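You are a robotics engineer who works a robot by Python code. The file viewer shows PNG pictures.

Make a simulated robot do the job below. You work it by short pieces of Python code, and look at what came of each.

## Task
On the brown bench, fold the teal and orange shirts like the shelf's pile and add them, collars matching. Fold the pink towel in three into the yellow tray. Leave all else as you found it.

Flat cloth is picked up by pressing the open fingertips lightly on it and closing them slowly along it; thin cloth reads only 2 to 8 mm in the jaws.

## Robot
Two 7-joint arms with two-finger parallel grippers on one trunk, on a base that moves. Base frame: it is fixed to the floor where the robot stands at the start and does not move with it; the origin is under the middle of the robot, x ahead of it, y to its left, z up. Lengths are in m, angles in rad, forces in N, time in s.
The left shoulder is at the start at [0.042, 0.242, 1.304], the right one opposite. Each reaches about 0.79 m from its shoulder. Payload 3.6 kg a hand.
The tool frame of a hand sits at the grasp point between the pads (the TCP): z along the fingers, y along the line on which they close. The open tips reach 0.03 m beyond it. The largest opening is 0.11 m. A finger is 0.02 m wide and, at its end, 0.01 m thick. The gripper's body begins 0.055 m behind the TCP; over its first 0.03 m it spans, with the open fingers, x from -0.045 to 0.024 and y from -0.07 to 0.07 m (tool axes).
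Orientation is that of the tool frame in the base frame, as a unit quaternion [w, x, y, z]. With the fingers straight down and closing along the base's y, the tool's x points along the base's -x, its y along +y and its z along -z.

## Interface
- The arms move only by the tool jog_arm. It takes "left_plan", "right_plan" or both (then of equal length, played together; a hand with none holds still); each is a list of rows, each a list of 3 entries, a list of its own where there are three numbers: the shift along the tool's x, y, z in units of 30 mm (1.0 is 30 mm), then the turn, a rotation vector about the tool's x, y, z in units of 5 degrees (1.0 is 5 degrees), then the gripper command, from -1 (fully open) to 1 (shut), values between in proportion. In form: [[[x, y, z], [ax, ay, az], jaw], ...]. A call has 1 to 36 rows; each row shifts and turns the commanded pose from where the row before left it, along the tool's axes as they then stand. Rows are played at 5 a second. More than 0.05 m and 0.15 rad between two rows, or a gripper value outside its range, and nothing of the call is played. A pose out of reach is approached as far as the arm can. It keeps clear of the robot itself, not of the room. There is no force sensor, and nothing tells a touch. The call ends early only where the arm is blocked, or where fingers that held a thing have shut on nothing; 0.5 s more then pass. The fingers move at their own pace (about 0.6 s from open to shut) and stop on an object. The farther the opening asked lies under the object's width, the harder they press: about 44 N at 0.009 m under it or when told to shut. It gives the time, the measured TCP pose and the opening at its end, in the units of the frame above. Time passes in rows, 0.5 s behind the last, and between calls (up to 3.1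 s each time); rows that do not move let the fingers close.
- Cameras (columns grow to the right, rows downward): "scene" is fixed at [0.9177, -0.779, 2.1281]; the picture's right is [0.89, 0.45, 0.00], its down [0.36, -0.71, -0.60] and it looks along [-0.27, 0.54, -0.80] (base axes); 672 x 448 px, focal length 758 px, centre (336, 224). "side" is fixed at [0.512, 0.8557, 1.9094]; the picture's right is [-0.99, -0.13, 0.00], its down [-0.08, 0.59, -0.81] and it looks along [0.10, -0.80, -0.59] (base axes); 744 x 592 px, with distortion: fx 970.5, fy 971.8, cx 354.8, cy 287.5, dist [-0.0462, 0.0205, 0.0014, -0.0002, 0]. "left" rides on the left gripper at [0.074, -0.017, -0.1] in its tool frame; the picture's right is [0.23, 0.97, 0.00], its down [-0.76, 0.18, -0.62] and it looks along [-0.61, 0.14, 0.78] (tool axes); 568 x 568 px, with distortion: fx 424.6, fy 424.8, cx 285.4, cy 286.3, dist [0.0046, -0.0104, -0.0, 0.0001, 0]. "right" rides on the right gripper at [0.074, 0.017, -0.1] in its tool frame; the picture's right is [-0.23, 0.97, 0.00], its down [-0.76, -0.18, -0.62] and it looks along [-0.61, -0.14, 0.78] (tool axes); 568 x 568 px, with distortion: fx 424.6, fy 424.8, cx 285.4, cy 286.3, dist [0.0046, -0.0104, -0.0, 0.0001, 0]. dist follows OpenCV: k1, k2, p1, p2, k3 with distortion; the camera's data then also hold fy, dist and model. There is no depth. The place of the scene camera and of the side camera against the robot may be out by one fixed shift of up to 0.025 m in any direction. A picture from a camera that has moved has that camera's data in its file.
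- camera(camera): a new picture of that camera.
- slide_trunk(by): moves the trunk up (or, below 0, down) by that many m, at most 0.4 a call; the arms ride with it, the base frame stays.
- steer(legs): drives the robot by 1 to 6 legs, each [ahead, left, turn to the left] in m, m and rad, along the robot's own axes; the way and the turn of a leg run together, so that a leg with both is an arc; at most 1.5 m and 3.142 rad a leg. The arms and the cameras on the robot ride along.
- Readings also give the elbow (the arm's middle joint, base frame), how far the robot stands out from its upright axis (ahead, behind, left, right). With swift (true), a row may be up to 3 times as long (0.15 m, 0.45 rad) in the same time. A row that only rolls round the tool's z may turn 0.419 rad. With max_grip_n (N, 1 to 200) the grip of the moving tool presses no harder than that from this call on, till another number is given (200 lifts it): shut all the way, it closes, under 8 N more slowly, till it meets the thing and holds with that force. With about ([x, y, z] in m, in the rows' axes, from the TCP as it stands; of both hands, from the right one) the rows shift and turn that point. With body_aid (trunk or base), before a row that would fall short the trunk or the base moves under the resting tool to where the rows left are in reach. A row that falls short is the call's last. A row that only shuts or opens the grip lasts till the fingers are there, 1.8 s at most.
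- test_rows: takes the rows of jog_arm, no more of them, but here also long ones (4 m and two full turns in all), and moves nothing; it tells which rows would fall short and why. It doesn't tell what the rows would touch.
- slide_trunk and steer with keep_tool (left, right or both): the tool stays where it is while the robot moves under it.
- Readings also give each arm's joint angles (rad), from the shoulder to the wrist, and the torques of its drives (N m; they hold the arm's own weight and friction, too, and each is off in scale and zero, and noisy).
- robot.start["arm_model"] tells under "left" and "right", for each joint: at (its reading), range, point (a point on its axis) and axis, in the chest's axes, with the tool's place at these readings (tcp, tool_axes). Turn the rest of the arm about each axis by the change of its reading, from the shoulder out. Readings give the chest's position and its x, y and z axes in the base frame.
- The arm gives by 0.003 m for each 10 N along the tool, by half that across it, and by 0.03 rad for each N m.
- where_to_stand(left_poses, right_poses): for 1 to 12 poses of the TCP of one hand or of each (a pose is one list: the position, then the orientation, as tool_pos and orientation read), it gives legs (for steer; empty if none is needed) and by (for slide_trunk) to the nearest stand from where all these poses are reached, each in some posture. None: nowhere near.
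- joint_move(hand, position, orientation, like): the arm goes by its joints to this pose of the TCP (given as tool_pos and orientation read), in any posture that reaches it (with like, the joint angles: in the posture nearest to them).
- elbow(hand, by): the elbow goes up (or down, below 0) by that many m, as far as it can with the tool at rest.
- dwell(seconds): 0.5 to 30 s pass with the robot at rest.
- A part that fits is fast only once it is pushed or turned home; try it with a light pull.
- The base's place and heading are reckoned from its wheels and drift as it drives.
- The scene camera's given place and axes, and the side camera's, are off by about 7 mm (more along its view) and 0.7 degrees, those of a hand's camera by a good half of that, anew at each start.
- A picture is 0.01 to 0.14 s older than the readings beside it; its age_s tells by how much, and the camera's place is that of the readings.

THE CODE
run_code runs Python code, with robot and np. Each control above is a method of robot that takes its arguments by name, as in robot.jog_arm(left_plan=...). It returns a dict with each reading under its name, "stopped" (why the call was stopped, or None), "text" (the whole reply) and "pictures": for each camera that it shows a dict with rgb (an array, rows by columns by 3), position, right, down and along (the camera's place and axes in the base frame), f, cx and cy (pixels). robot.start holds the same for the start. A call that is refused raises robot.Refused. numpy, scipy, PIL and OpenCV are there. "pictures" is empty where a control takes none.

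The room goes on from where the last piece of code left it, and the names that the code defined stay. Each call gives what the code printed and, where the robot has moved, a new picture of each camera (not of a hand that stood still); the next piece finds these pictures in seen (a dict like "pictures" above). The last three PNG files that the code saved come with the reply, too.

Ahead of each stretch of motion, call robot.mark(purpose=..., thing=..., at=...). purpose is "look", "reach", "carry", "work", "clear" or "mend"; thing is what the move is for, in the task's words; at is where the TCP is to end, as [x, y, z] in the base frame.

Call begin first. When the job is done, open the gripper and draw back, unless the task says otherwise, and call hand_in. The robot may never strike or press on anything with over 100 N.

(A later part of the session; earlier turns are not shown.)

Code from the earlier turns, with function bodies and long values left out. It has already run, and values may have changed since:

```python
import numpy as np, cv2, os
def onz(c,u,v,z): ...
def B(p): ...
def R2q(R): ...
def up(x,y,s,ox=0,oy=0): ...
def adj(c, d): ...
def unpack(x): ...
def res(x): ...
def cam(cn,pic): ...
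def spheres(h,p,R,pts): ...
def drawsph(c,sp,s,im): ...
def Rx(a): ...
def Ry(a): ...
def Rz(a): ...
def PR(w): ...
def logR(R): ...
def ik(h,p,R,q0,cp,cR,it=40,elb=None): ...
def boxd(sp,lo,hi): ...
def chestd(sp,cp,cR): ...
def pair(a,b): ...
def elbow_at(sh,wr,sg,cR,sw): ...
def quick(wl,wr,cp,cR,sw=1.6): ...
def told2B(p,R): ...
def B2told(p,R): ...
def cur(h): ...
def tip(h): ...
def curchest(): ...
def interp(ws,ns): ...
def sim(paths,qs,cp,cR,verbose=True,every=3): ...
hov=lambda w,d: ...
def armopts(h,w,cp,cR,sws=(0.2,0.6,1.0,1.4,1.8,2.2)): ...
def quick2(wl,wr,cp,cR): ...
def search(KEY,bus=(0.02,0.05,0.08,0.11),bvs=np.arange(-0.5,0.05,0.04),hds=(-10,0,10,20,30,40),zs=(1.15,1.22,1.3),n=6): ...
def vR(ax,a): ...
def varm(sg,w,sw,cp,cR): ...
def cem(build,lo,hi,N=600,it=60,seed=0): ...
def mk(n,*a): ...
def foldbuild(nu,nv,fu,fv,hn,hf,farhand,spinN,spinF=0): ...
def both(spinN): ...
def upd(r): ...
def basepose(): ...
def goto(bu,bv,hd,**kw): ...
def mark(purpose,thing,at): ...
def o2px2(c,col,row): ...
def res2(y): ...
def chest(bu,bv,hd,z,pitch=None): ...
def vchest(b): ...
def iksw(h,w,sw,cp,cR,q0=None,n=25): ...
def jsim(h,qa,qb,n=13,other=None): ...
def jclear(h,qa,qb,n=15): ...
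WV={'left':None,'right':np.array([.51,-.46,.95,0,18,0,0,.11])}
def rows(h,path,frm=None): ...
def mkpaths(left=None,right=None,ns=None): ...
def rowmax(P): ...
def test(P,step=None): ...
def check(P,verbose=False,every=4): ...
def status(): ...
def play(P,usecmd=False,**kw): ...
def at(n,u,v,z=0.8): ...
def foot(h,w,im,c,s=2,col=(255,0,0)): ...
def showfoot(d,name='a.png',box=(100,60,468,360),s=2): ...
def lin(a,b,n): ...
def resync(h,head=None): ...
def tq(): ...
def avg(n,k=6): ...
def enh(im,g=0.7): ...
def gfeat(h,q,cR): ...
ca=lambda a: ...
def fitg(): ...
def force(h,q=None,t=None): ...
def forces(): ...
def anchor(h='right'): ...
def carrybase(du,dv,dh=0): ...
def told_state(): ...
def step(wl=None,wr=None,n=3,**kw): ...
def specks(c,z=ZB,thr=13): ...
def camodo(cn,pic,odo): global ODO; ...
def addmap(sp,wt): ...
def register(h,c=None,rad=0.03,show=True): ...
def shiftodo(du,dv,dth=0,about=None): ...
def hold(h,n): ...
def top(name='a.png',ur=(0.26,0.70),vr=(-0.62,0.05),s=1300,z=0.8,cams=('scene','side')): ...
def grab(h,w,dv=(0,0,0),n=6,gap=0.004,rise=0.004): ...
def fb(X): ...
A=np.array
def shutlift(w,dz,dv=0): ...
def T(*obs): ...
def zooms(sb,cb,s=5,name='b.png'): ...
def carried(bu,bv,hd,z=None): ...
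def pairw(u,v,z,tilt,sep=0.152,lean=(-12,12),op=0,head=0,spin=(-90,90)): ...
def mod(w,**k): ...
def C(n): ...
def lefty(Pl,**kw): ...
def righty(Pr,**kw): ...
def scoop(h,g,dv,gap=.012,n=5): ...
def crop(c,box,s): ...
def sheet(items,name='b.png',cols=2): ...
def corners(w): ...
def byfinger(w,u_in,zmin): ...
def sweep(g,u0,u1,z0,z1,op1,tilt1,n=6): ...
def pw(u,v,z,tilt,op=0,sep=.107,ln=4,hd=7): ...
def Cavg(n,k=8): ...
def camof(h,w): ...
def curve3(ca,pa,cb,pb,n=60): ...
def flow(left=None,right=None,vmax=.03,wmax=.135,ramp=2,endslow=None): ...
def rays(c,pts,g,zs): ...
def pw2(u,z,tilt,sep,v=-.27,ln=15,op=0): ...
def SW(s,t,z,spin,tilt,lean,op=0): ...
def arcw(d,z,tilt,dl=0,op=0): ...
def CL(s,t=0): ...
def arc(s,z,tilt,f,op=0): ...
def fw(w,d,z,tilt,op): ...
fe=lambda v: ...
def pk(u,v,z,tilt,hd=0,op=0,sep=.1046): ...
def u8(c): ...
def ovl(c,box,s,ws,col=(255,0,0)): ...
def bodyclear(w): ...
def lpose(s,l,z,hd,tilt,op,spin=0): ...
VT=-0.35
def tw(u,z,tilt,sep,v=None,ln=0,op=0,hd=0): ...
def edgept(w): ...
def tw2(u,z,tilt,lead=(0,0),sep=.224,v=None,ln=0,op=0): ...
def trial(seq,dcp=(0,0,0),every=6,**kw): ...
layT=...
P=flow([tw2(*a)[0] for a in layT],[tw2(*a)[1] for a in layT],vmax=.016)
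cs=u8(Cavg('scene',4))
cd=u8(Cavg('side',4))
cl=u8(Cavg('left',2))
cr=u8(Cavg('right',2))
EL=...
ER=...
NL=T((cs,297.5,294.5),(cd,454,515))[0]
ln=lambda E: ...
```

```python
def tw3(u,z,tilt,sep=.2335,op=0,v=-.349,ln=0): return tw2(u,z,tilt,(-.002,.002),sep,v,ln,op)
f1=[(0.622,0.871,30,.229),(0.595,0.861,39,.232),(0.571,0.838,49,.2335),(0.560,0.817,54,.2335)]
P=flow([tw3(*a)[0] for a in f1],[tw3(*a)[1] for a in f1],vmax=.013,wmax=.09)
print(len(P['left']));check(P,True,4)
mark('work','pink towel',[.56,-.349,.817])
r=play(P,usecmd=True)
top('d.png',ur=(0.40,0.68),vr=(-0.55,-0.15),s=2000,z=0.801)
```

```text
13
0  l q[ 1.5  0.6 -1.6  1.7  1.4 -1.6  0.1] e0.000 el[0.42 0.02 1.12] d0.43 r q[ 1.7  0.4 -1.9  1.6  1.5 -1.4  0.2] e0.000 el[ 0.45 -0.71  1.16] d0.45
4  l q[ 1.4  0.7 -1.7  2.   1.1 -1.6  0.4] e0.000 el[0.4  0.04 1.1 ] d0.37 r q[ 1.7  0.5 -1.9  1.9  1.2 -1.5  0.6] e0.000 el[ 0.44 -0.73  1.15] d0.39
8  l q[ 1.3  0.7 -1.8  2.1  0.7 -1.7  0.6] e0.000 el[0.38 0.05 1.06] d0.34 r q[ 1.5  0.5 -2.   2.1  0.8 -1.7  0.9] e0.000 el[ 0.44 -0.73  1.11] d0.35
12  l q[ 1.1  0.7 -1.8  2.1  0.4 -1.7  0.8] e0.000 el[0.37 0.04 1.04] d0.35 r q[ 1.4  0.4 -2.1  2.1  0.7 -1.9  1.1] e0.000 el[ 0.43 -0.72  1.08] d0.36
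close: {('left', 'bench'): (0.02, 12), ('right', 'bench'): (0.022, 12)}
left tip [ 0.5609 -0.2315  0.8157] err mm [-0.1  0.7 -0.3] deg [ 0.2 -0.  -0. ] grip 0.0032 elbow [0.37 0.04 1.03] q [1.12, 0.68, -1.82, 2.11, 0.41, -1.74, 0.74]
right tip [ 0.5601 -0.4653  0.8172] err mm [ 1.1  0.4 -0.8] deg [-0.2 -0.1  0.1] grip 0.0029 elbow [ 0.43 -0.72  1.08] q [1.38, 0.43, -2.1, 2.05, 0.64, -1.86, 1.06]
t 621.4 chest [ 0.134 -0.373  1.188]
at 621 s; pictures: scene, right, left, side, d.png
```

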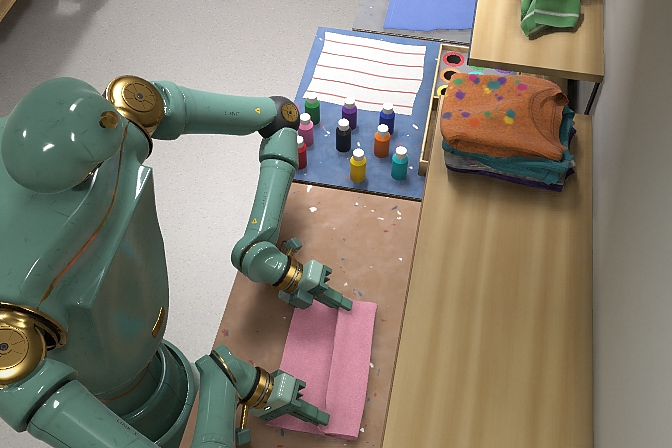

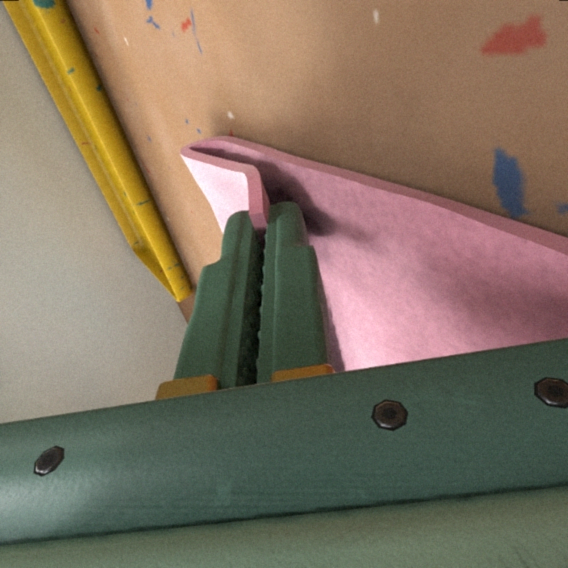

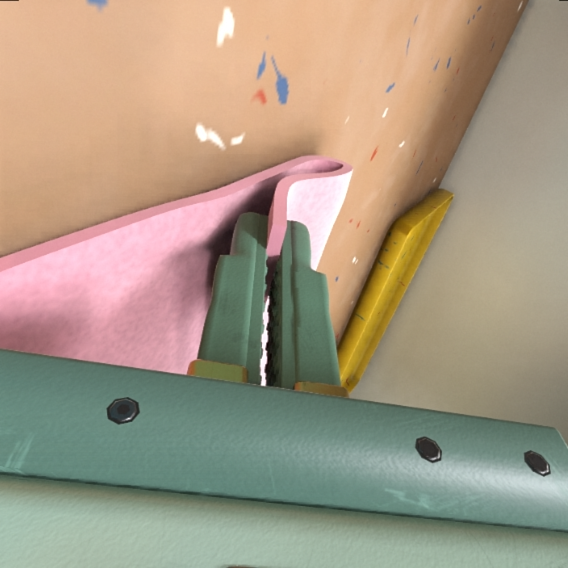

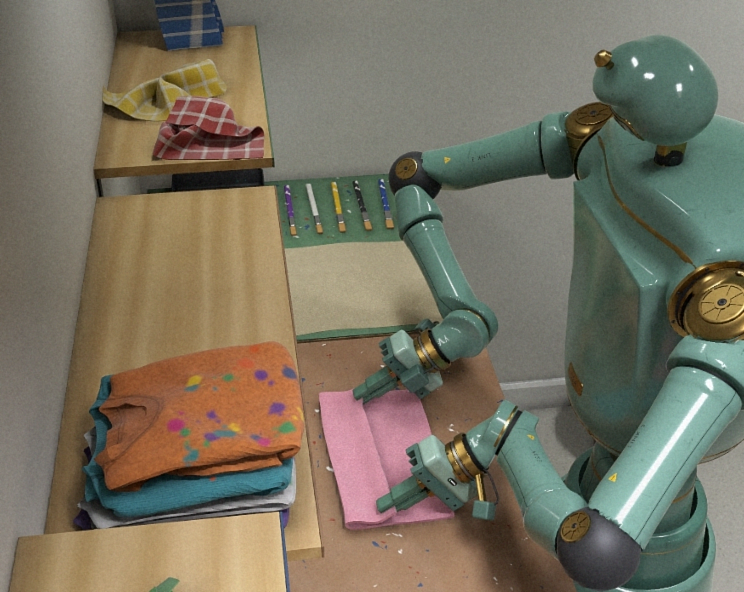

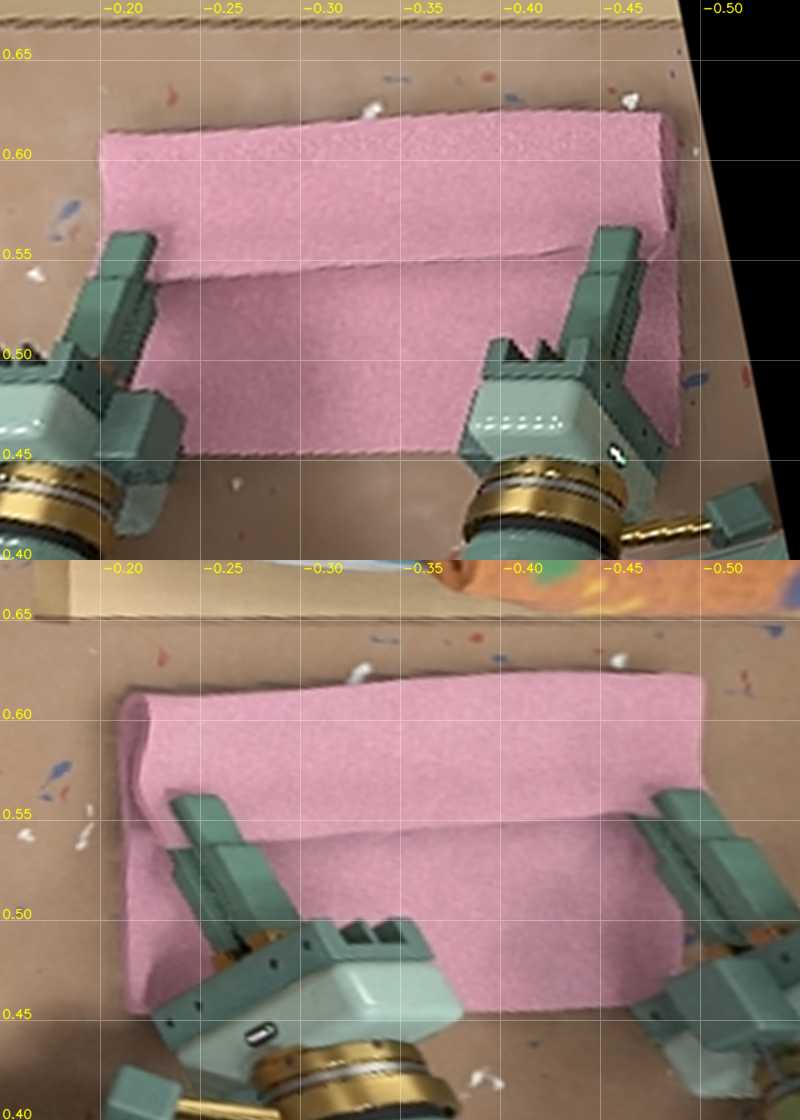

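```python
aL=mod(WV['left'],du=.001,dz=-.001);aR=mod(WV['right'],du=-.009,dz=-.001)
Pa=flow([aL],[aR],vmax=.006,ramp=1)
oL=mod(aL,op=.016,dz=.005,du=.003);oR=mod(aR,op=.016,dz=.005,du=.003)
sv={h:WV[h].copy() for h in WV};WV['left']=oL.copy();WV['right']=oR.copy()
hL=A([.470,-.2335,.822,-90,3,0,0,.044]);hR=A([.471,-.4655,.824,90,3,0,0,.044])
Pb=flow([mod(oL,du=-.03,dz=.007),mod(oL,u=.50,z=.836,tilt=35,op=.03),hL],[mod(oR,du=-.026,dz=.007),mod(oR,u=.498,z=.838,tilt=35,op=.03),hR],vmax=.013,wmax=.12)
WV.update(sv)
P={'left':np.vstack([Pa['left'],[oL,oL],Pb['left']]),'right':np.vstack([Pa['right'],[oR,oR],Pb['right']])}
print(len(P['left']));check(P,True,4)
mark('reach','pink towel',[.47,-.349,.80])
r=play(P,usecmd=True)
top('d.png',ur=(0.40,0.68),vr=(-0.55,-0.15),s=2000,z=0.801)
print(register('left'),register('right'))
```

```text
18
0  l q[ 1.1  0.7 -1.8  2.1  0.4 -1.7  0.7] e0.000 el[0.37 0.04 1.03] d0.35 r q[ 1.4  0.4 -2.1  2.1  0.6 -1.9  1.1] e0.000 el[ 0.43 -0.72  1.07] d0.36
4  l q[ 1.1  0.7 -1.8  2.1  0.4 -1.7  0.7] e0.000 el[0.37 0.04 1.04] d0.35 r q[ 1.4  0.4 -2.1  2.1  0.7 -1.9  1.1] e0.000 el[ 0.42 -0.72  1.07] d0.36
8  l q[ 1.1  0.7 -1.8  2.2  0.5 -1.9  0.8] e0.000 el[0.36 0.05 1.03] d0.32 r q[ 1.3  0.5 -2.1  2.2  0.7 -2.   1.1] e0.000 el[ 0.42 -0.73  1.06] d0.33
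12  l q[ 1.2  0.7 -1.6  2.3  1.1 -1.9  0.6] e0.000 el[0.37 0.06 1.06] d0.30 r q[ 1.5  0.5 -1.9  2.2  1.2 -1.8  0.9] e0.000 el[ 0.43 -0.74  1.11] d0.32
16  l q[ 1.3  0.7 -1.6  2.1  1.6 -1.8  0.4] e0.000 el[0.39 0.05 1.08] d0.35 r q[ 1.5  0.5 -1.8  2.   1.6 -1.6  0.5] e0.000 el[ 0.43 -0.74  1.12] d0.36
17  l q[ 1.3  0.7 -1.6  2.1  1.6 -1.8  0.4] e0.000 el[0.39 0.05 1.08] d0.35 r q[ 1.5  0.5 -1.8  2.   1.7 -1.6  0.5] e0.000 el[ 0.43 -0.74  1.12] d0.37
close: {('left', 'bench'): (0.019, 1), ('right', 'bench'): (0.021, 1), ('right', 'chest'): (0.048, 8)}
left tip [ 0.4703 -0.2334  0.8214] err mm [ 0.1  0.1 -0.7] deg [-0.  -0.3 -0.1] grip 0.0421 elbow [0.39 0.05 1.07] q [1.28, 0.7, -1.57, 2.09, 1.64, -1.8, 0.41]
right tip [ 0.4719 -0.465   0.8231] err mm [ 0.8  0.6 -0.9] deg [-0.2 -0.2 -0. ] grip 0.0439 elbow [ 0.43 -0.74  1.11] q [1.49, 0.52, -1.8, 2.02, 1.66, -1.62, 0.49]
t 625.6 chest [ 0.134 -0.373  1.188]
left n 4 / 5 true-told at tip (u,v,rot,z) [ 0.3  0.6 10.3 -0. ] sd [0.6 0.7 5.7 0.9] rms 0.2
right n 1 / 2 true-told at tip (u,v,rot,z) [ 1.9 -4.3  0.   0. ] sd [ 1.8  1.2 15.   4. ] rms 0.0
[ 0.00025083  0.00059198  0.01025981 -0.0000287 ] [ 0.00194043 -0.00425175  0.          0.        ]
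at 626 s; pictures: scene, right, left, side, d.png
```

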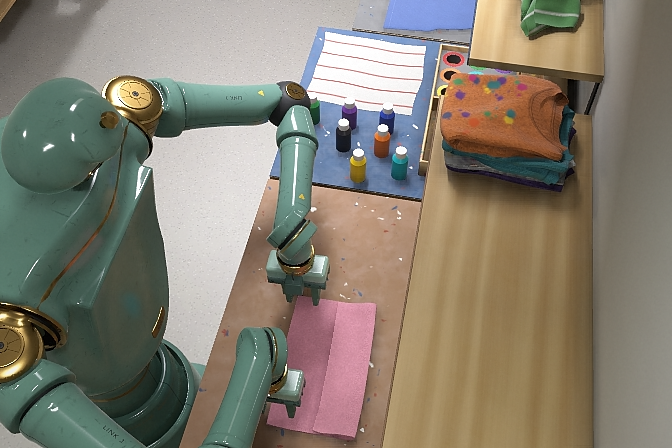

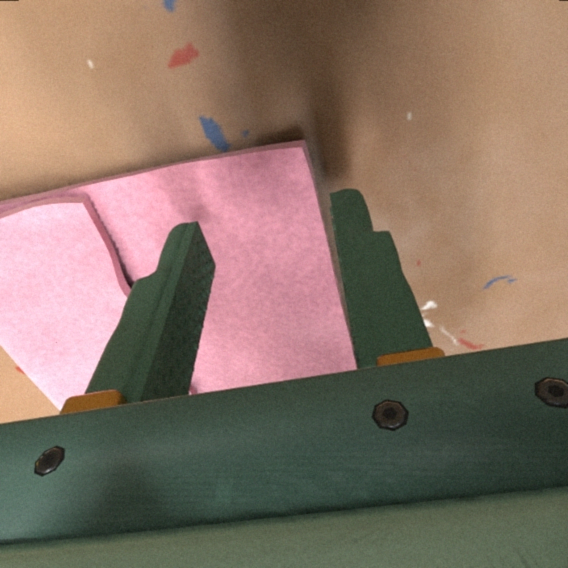

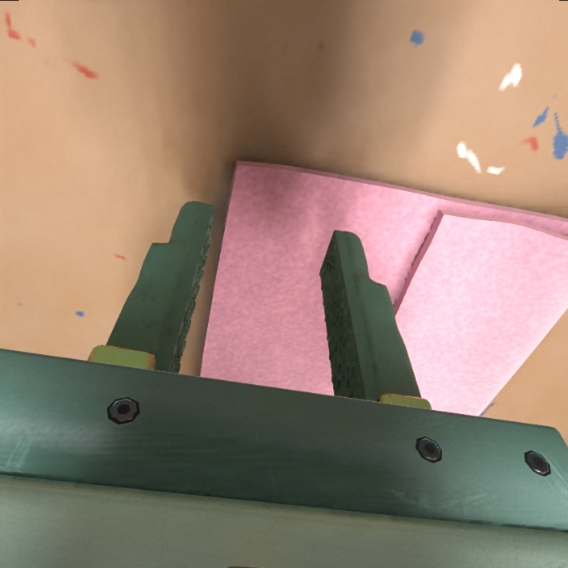

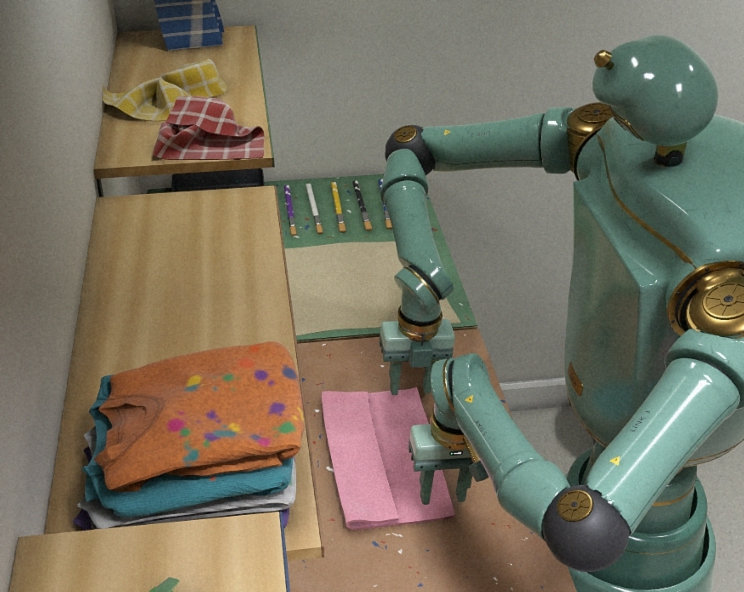

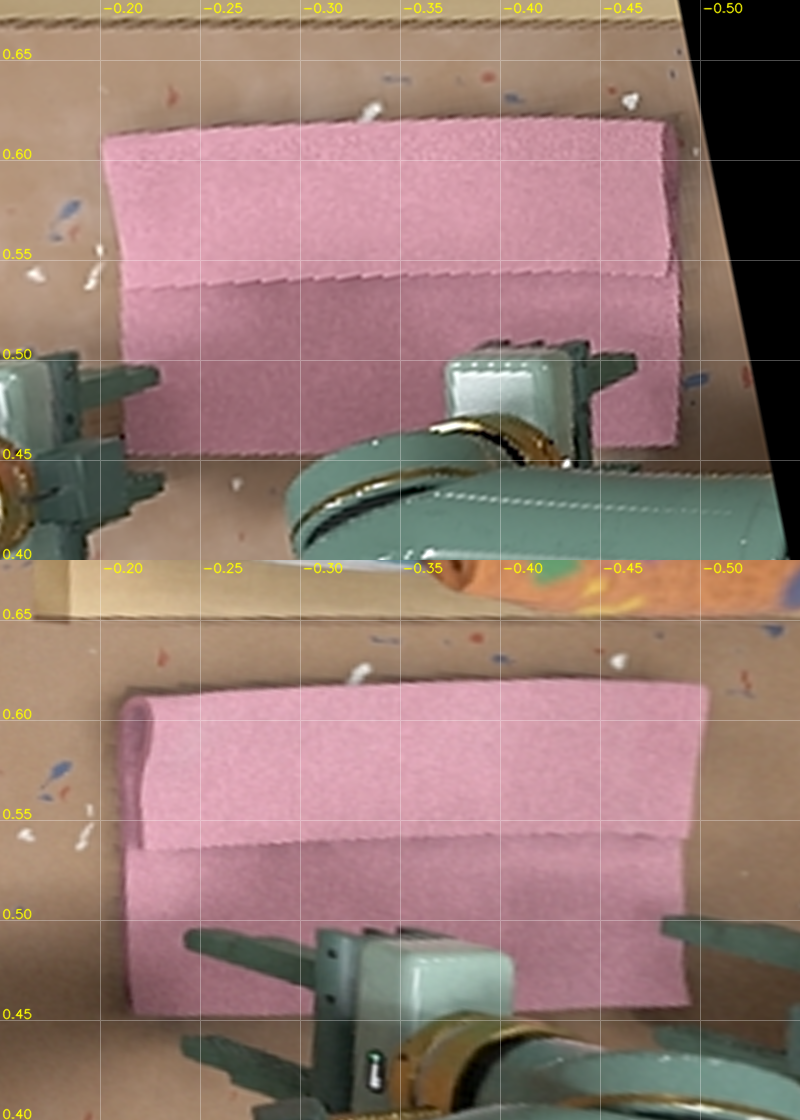

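```python
cl=u8(Cavg('left',2));cr=u8(Cavg('right',2))
print('L corner',B(onz(cl,236,166,.8015)).round(4),'edge',B(onz(cl,226,230,.8015)).round(4),'flap',B(onz(cl,443,215,.806)).round(4))
print('R corner',B(onz(cr,302,147,.8035)).round(4),'edge',B(onz(cr,320,220,.8035)).round(4),'flap',B(onz(cr,83,203,.808)).round(4))
gL=byfinger(A([.47,-.233,.80,-90,3,0,0,.044]),.4490,.7982);gR=byfinger(A([.47,-.465,.80,90,3,0,0,.044]),.4515,.8002)
print(gL.round(4),gR.round(4),corners(gL),corners(gR))
showfoot({'left':gL,'right':gR},'d.png',(120,90,420,330),3)
```

```text
L corner [ 0.454  -0.2165  0.8015] edge [ 0.4541 -0.2446  0.8015] flap [ 0.5379 -0.2182  0.806 ]
R corner [ 0.4551 -0.4839  0.8035] edge [ 0.4542 -0.454   0.8035] flap [ 0.5401 -0.482   0.808 ]
[  0.471   -0.233    0.7998 -90.       3.       0.       0.       0.044 ] [ 0.4735 -0.465   0.8018 90.      3.      0.      0.      0.044 ] {'low': array([[ 0.449     , -0.243     ,  0.79861869],
       [ 0.44101096, -0.243     ,  0.7982    ],
       [ 0.449     , -0.223     ,  0.79861869],
       [ 0.44101096, -0.223     ,  0.7982    ]]), 'up': array([[ 0.4929397 , -0.243     ,  0.80092147],
       [ 0.50092874, -0.243     ,  0.80134016],
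       [ 0.4929397 , -0.223     ,  0.80092147],
       [ 0.50092874, -0.223     ,  0.80134016]])} {'up': array([[ 0.4954397 , -0.455     ,  0.80292147],
       [ 0.50342874, -0.455     ,  0.80334016],
       [ 0.4954397 , -0.475     ,  0.80292147],
       [ 0.50342874, -0.475     ,  0.80334016]]), 'low': array([[ 0.4515    , -0.455     ,  0.80061869],
       [ 0.44351096, -0.455     ,  0.8002    ],
       [ 0.4515    , -0.475     ,  0.80061869],
       [ 0.44351096, -0.475     ,  0.8002    ]])}
at 626 s; pictures: d.png
```

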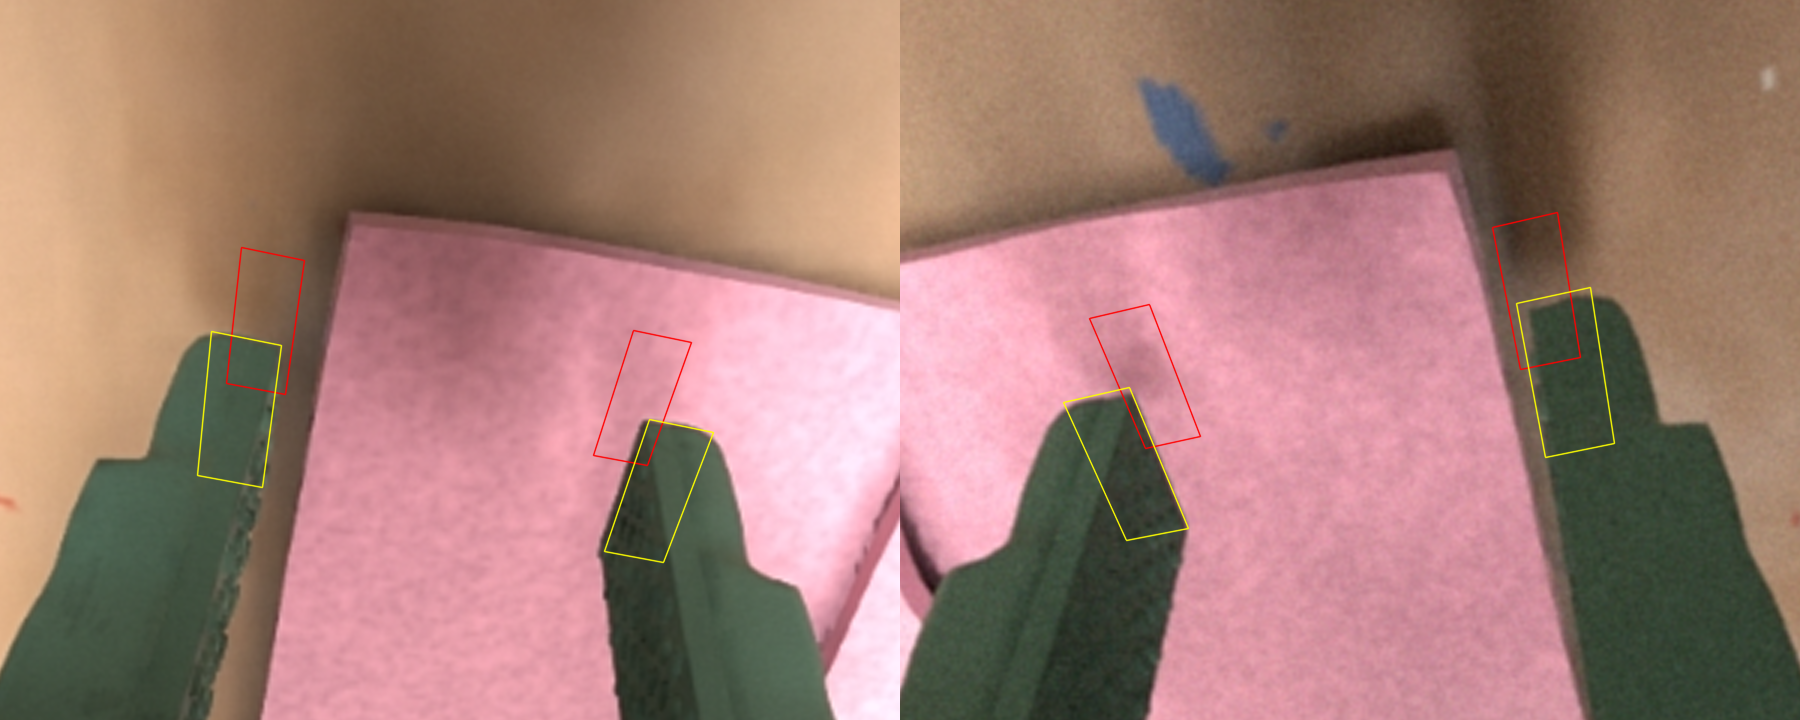

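```python
gL=byfinger(A([.47,-.2335,.80,-90,2.4,0,0,.042]),.450,.7984);gR=byfinger(A([.47,-.4665,.80,90,2.4,0,0,.042]),.450,.8004)
SL=sweep(gL,.450,.477,.7984,.7992,.014,9,n=8);SR=sweep(gR,.450,.477,.8004,.8012,.014,9,n=8)
dn=lambda h,g:np.array([mod(g,dz=.013),mod(g,dz=.005),mod(g,dz=.0015),g,g])
P={'left':np.vstack([dn('left',gL),SL[:4]]),'right':np.vstack([dn('right',gR),SR[:4]])}
for w in SL[[0,3,7]]: c=corners(w);print(c['low'][:,2].min().round(4),c['up'][:,2].min().round(4),c['up'][0,0].round(4))
mark('reach','pink towel',[.485,-.349,.80])
r=play(P,usecmd=True)
cl=C('left');cr=C('right');sheet([(cl,(130,90,430,330),3),(cr,(110,90,410,330),3)],'d.png')
```

```text
0.7984 0.801 0.4918
0.7985 0.8021 0.4914
0.7992 0.8026 0.4908
left tip [ 0.4773 -0.2329  0.8004] err mm [-0.1  0.5 -0.2] deg [ 0.3  0.  -0.1] grip 0.027 elbow [0.38 0.04 1.06] q [1.22, 0.68, -1.58, 2.06, 1.52, -1.76, 0.39]
right tip [ 0.4775 -0.4666  0.8029] err mm [ 0.1 -0.1  0.2] deg [ 0.1 -0.   0.1] grip 0.0259 elbow [ 0.43 -0.74  1.1 ] q [1.44, 0.52, -1.82, 2.0, 1.55, -1.59, 0.48]
t 627.8 chest [ 0.133 -0.373  1.188]
at 628 s; pictures: scene, right, left, side, d.png
```

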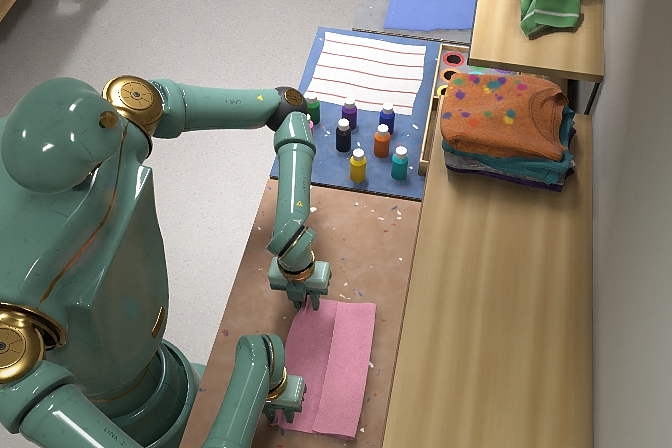

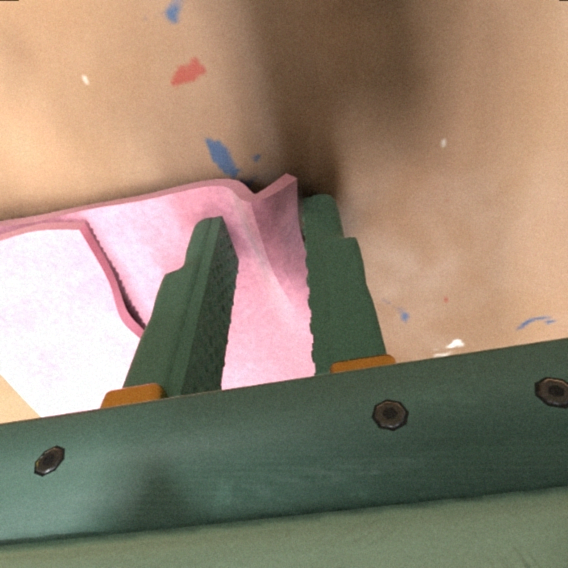

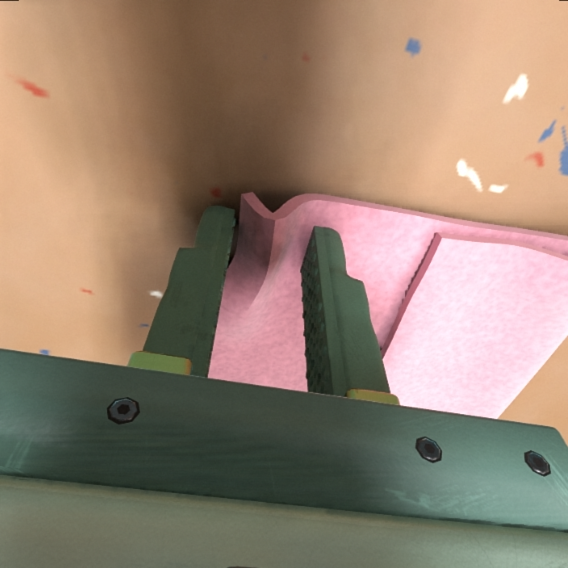

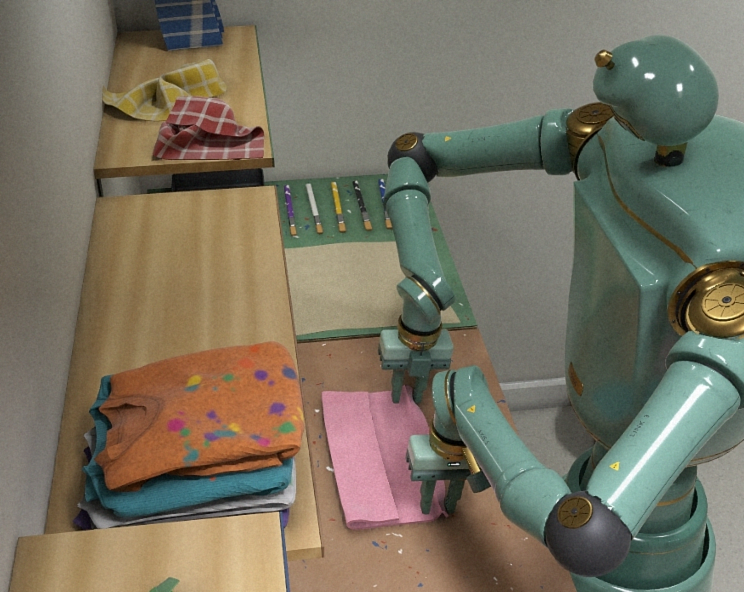

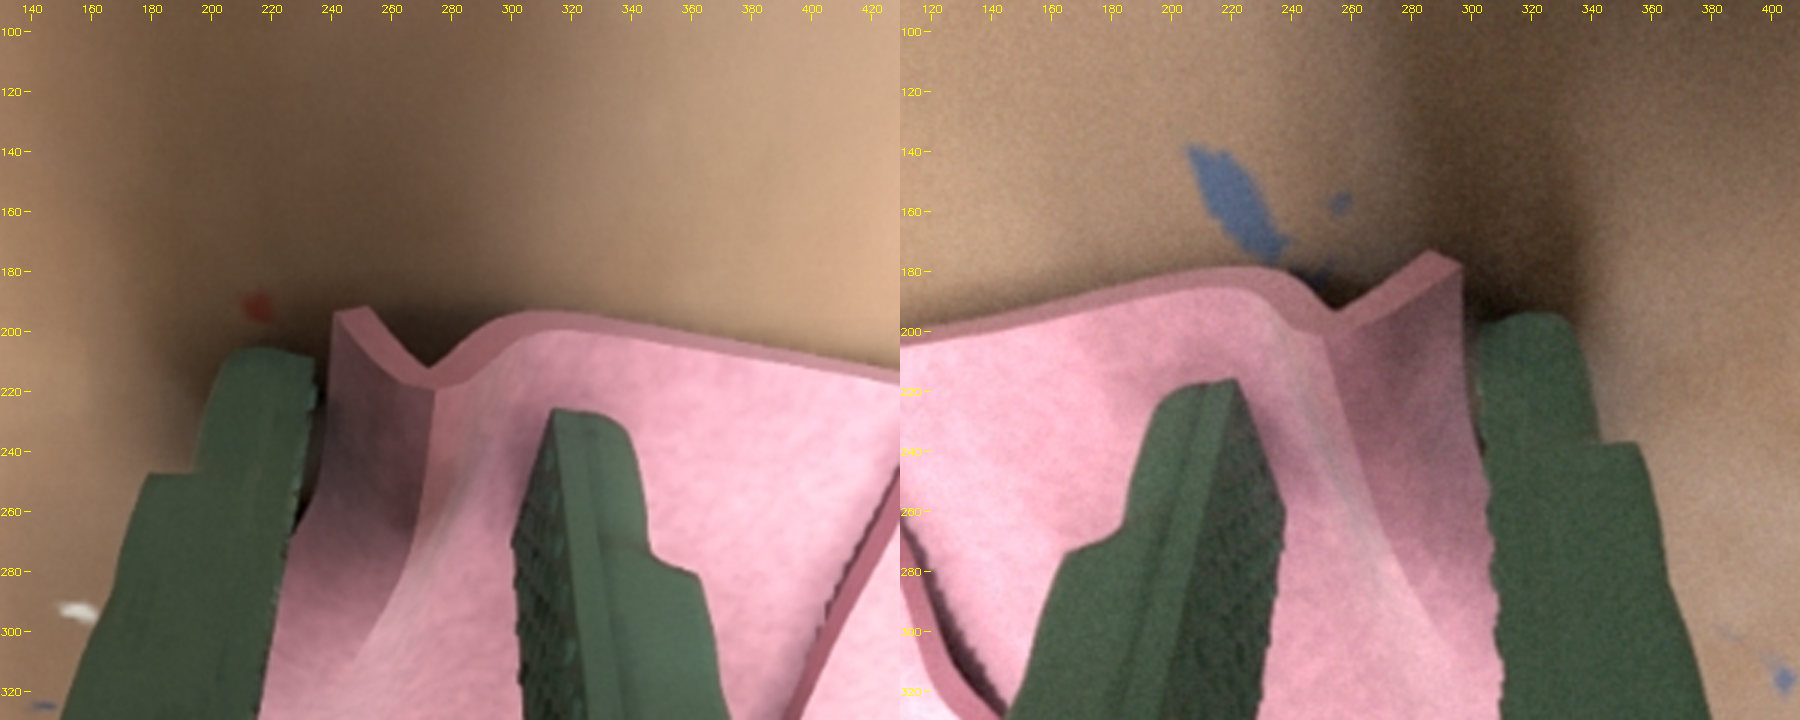

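```python
P={'left':SL[4:],'right':SR[4:]}
r=play(P,usecmd=True)
cl=C('left');cr=C('right');sheet([(cl,(130,90,430,330),3),(cr,(110,90,410,330),3)],'d.png')
```

```text
left tip [ 0.4844 -0.2332  0.8021] err mm [ 0.6  0.4 -0.5] deg [-0.1  0.1  0. ] grip 0.005 elbow [0.38 0.05 1.06] q [1.22, 0.69, -1.58, 2.08, 1.46, -1.75, 0.4]
right tip [ 0.4851 -0.4665  0.8036] err mm [ 1.2 -0.1 -1. ] deg [ 0.1 -0.   0.2] grip 0.0054 elbow [ 0.42 -0.74  1.1 ] q [1.44, 0.52, -1.82, 2.01, 1.48, -1.6, 0.51]
t 630.3 chest [ 0.134 -0.373  1.188]
at 630 s; pictures: scene, right, left, side, d.png
```

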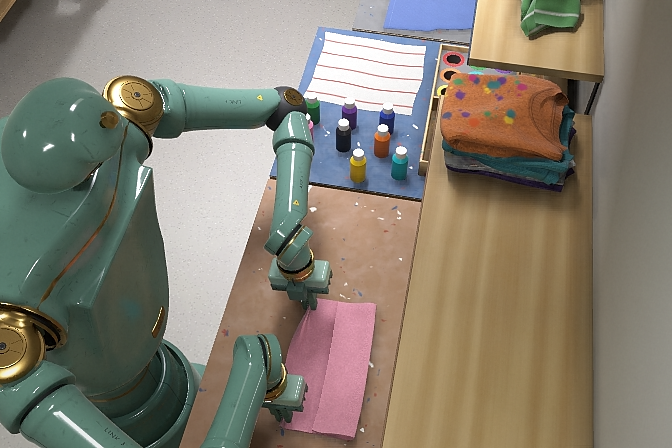

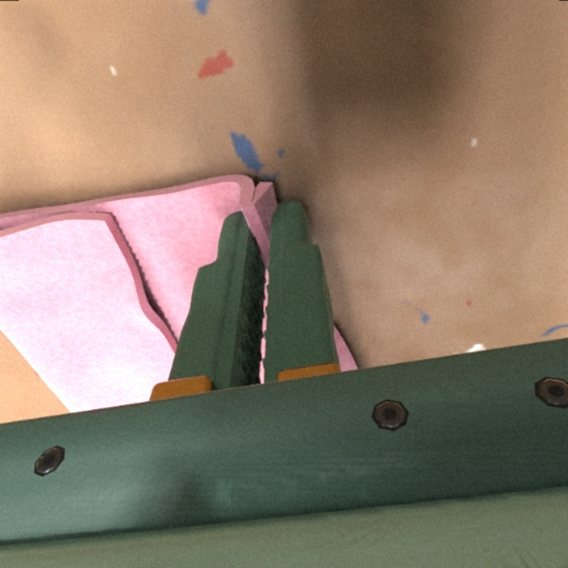

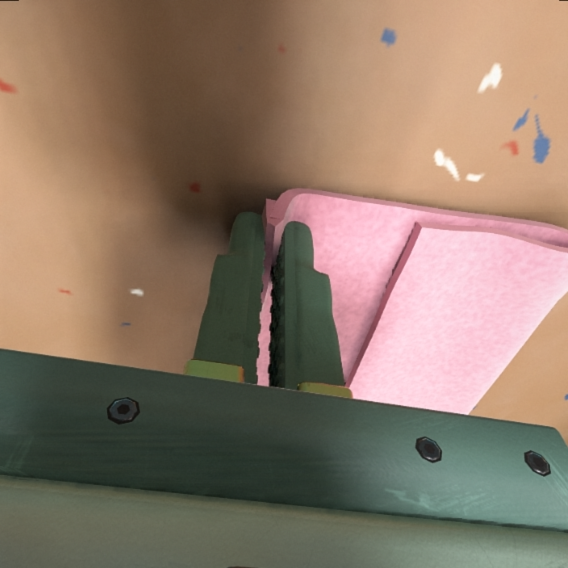

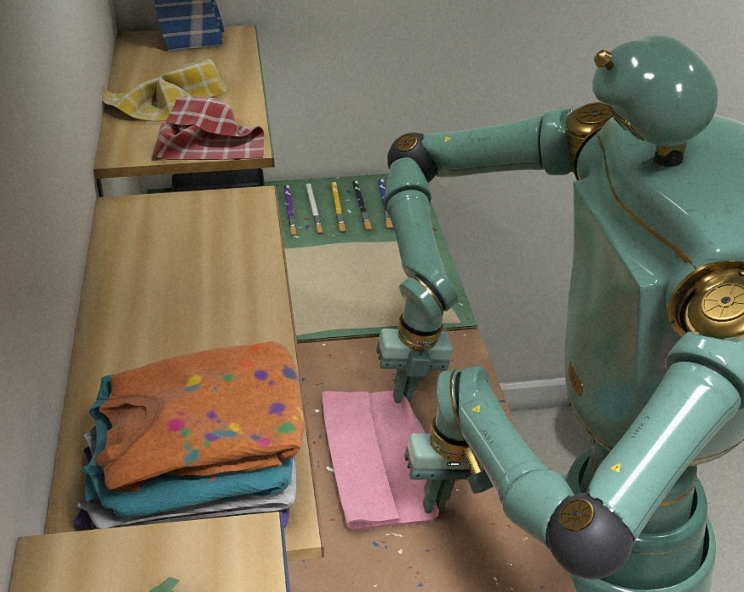

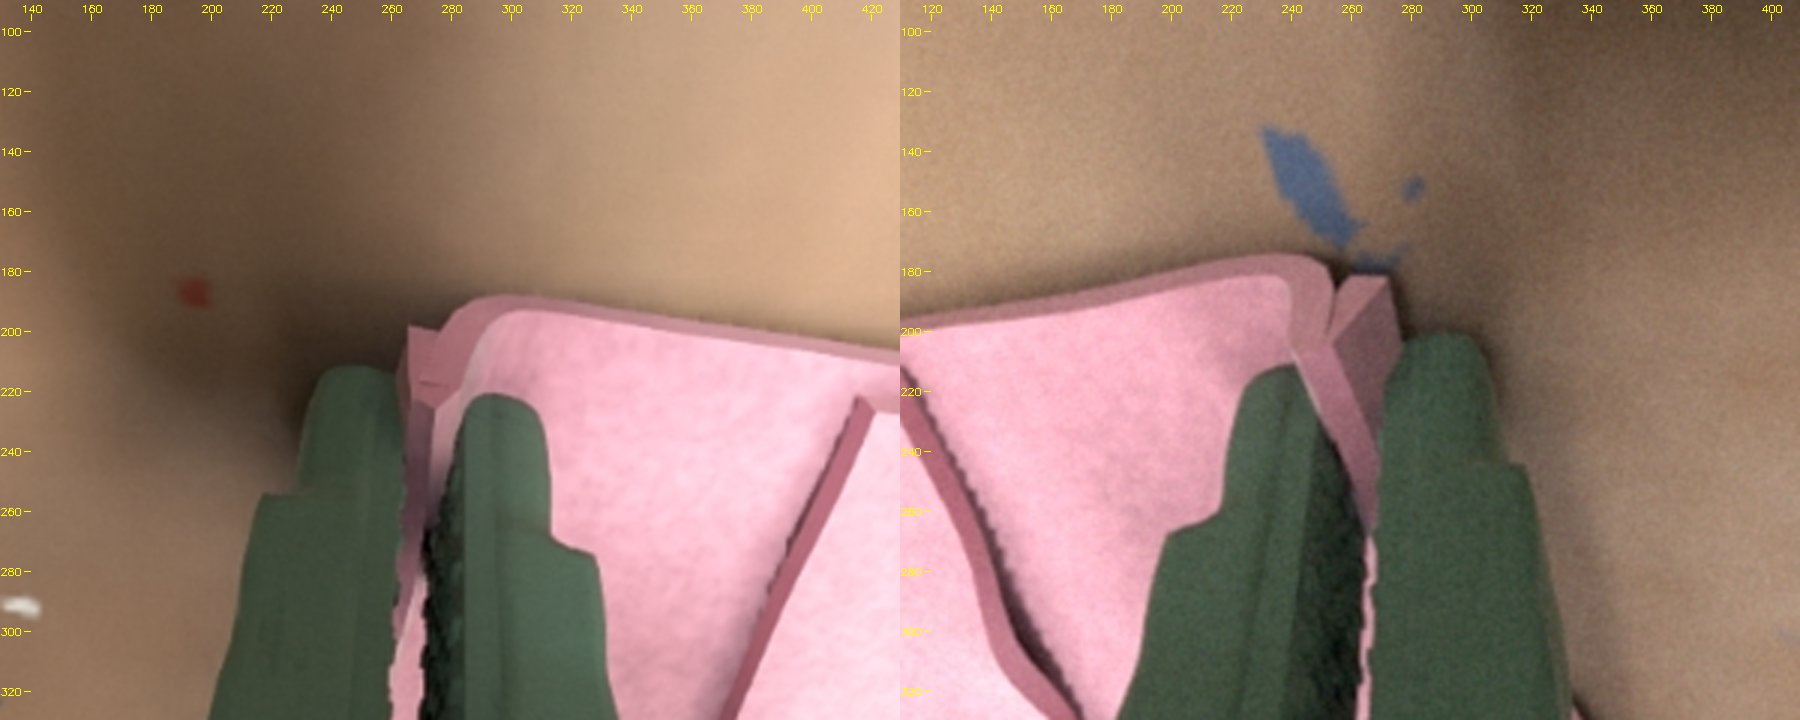

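```python
arc=[(0.491,0.816,7,.001),(0.507,0.835,4,.002),(0.531,0.843,0,.003),(0.556,0.836,-3,.005),(0.570,0.820,-5,.006)]
P=flow([A([u,-.2330,z,-90,t,0,0,0]) for u,z,t,d in arc],[A([u+d,-.4665,z+.002+d/4,90,t,0,0,0]) for u,z,t,d in arc],vmax=.011,wmax=.08)
print(len(P['left']));check(P,True,5)
mark('work','pink towel',[.573,-.349,.82])
r=play(P,usecmd=True)
cl=C('left');cr=C('right');cs=C('scene');cd=C('side')
sheet([(cl,(130,90,430,330),2),(cr,(110,90,410,330),2),(cs,(270,280,400,448),4),(cd,(300,370,470,540),4)],'d.png')
```

```text
14
0  l q[ 1.2  0.7 -1.6  2.1  1.5 -1.8  0.4] e0.000 el[0.38 0.04 1.06] d0.36 r q[ 1.4  0.5 -1.8  2.   1.5 -1.6  0.5] e0.000 el[ 0.43 -0.74  1.1 ] d0.37
5  l q[ 1.3  0.7 -1.5  2.   1.7 -1.8  0.3] e0.000 el[0.4  0.04 1.09] d0.39 r q[ 1.5  0.5 -1.8  1.9  1.8 -1.6  0.3] e0.000 el[ 0.43 -0.74  1.13] d0.40
10  l q[ 1.4  0.6 -1.5  1.7  1.9 -1.8  0.1] e0.000 el[0.42 0.01 1.09] d0.45 r q[ 1.5  0.4 -1.7  1.6  1.9 -1.7  0.1] e0.000 el[ 0.44 -0.72  1.12] d0.47
13  l q[ 1.3  0.5 -1.5  1.5  1.9 -1.8  0. ] e0.000 el[ 0.42 -0.    1.08] d0.47 r q[ 1.5  0.4 -1.7  1.5  2.  -1.7  0. ] e0.000 el[ 0.44 -0.7   1.11] d0.49
close: {}
left tip [ 0.5699 -0.232   0.8197] err mm [-0.2  0.7 -0.3] deg [ 0.4 -0.2 -0.2] grip 0.005 elbow [ 0.42 -0.    1.08] q [1.34, 0.52, -1.49, 1.55, 1.88, -1.82, 0.03]
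right tip [ 0.5775 -0.4667  0.8221] err mm [ 1.4 -0.1 -1.4] deg [-0.2 -0.2  0.2] grip 0.005 elbow [ 0.44 -0.7   1.11] q [1.48, 0.38, -1.69, 1.45, 1.95, -1.66, 0.02]
t 633.6 chest [ 0.134 -0.373  1.188]
at 634 s; pictures: scene, right, left, side, d.png
```

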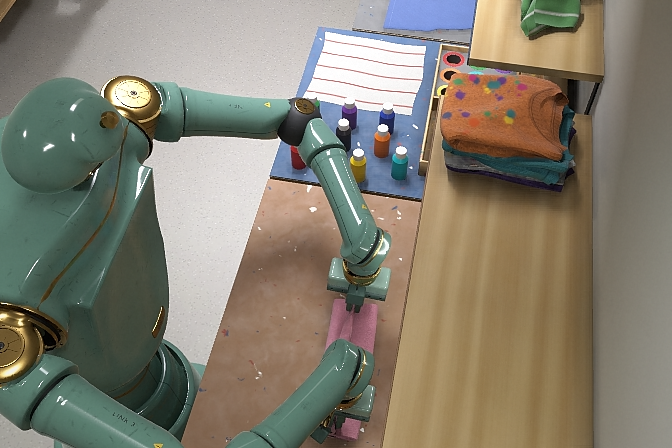

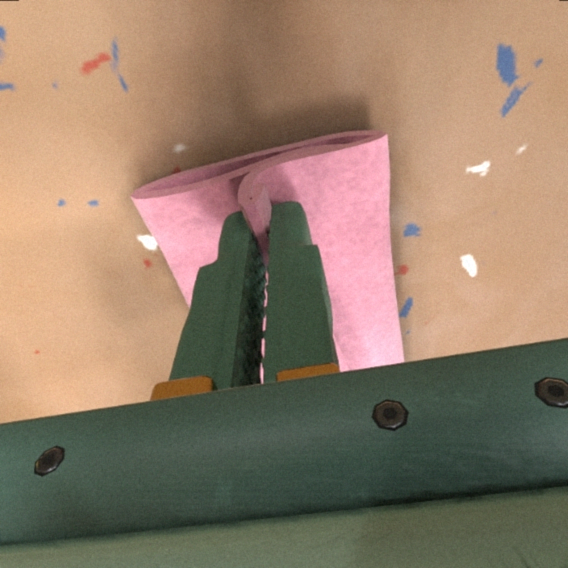

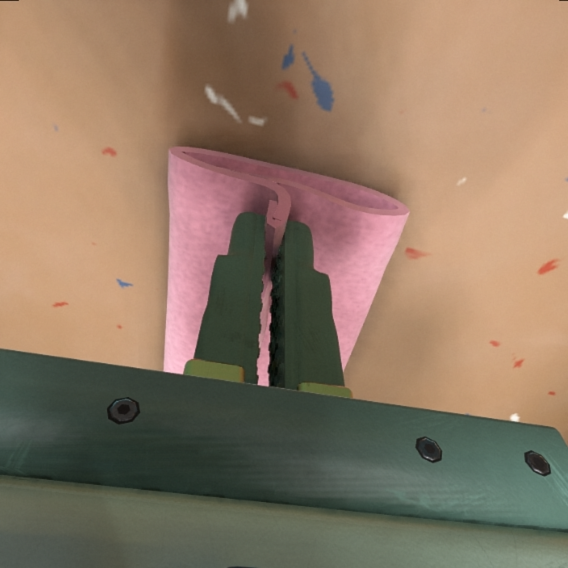

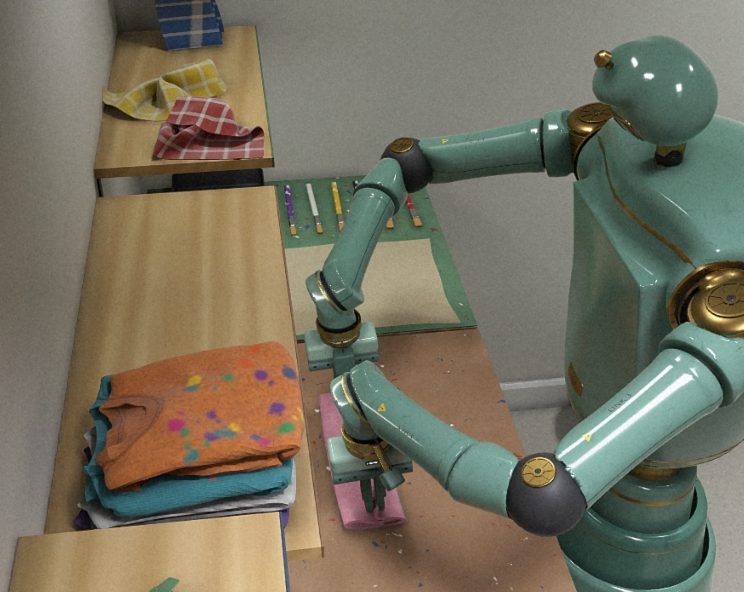

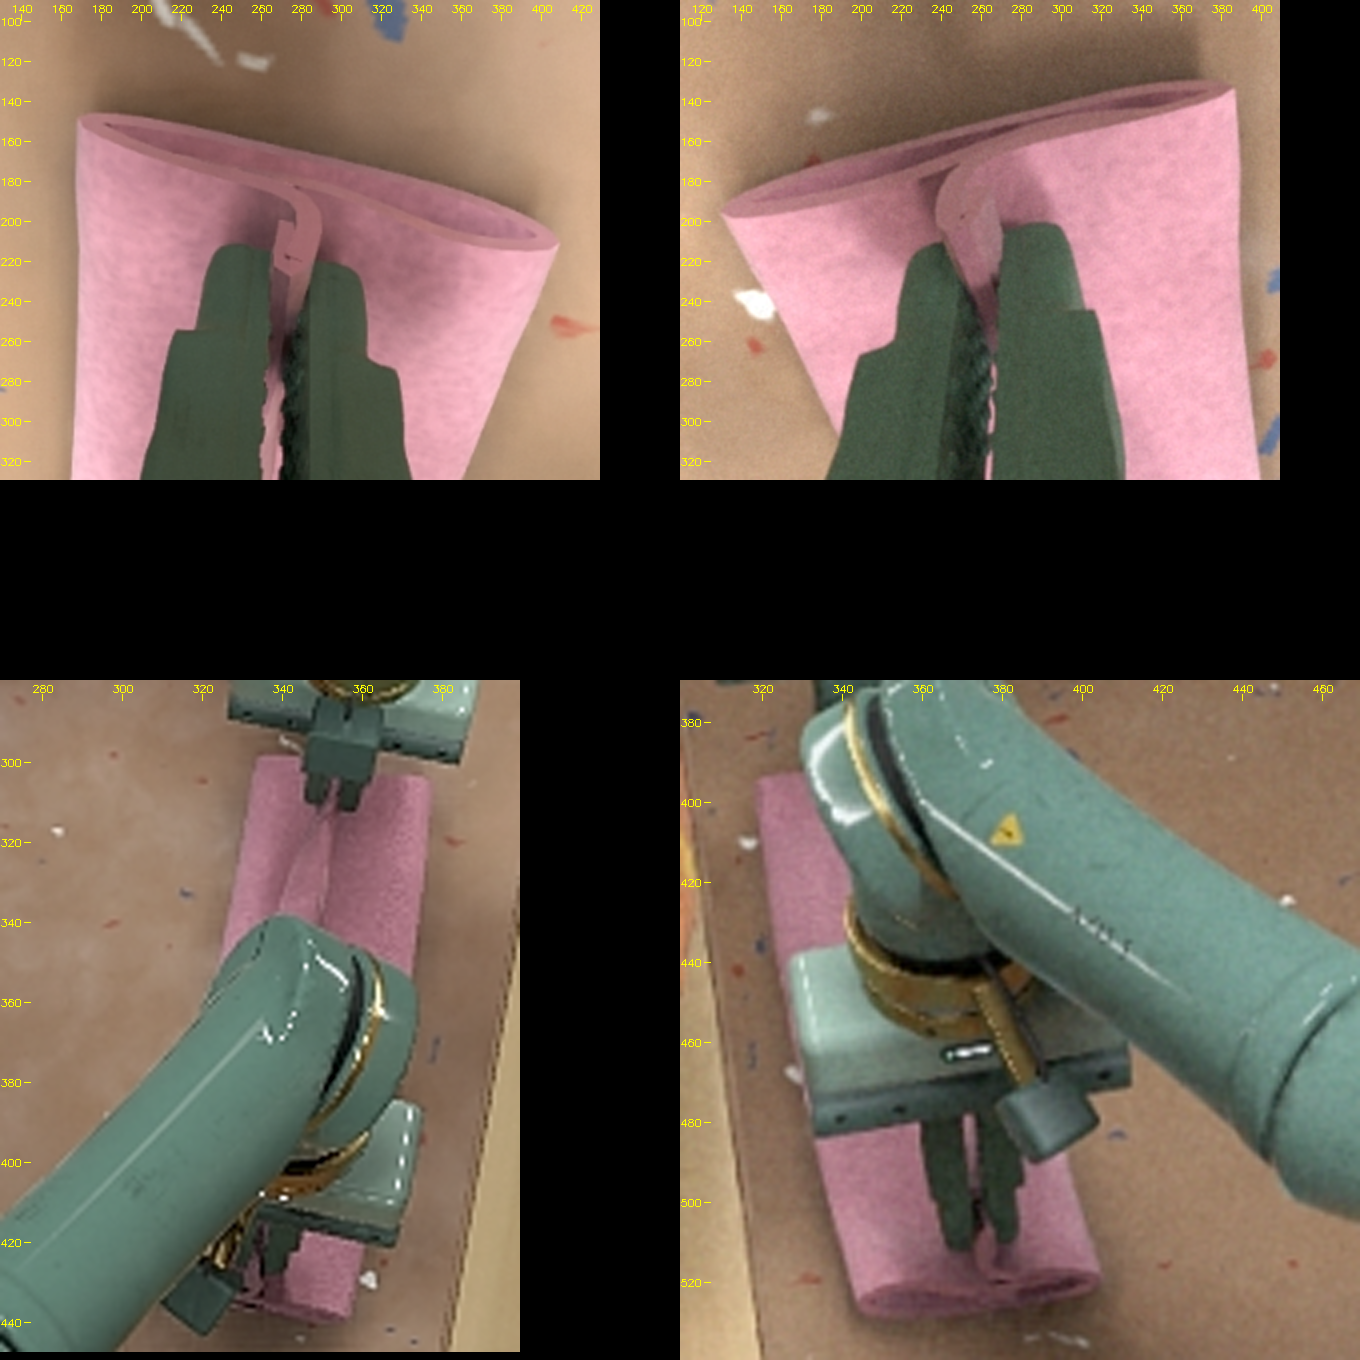

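```python
print('L near',B(onz(cl,168,151,.806)).round(4),'far',B(onz(cl,409,212,.806)).round(4))
print('R near',B(onz(cr,387,134,.808)).round(4),'far',B(onz(cr,131,193,.808)).round(4))
print(register('left'),register('right'))
top('d.png',ur=(0.46,0.68),vr=(-0.55,-0.15),s=2500,z=0.808)
```

```text
L near [ 0.5265 -0.2144  0.806 ] far [ 0.6177 -0.2145  0.806 ]
R near [ 0.5296 -0.4837  0.808 ] far [ 0.6205 -0.4864  0.808 ]
left n 8 / 11 true-told at tip (u,v,rot,z) [-0.1  0.6 11.9 -0.8] sd [0.4 0.6 6.  0.9] rms 0.18
right n 3 / 7 true-told at tip (u,v,rot,z) [ 2.3 -4.4  3.5 -1.7] sd [0.7 0.8 7.6 1.2] rms 0.19
[-0.00006879  0.00064547  0.01189511 -0.00082078] [ 0.00234524 -0.00435812  0.00347804 -0.00168672]
at 634 s; pictures: d.png
```

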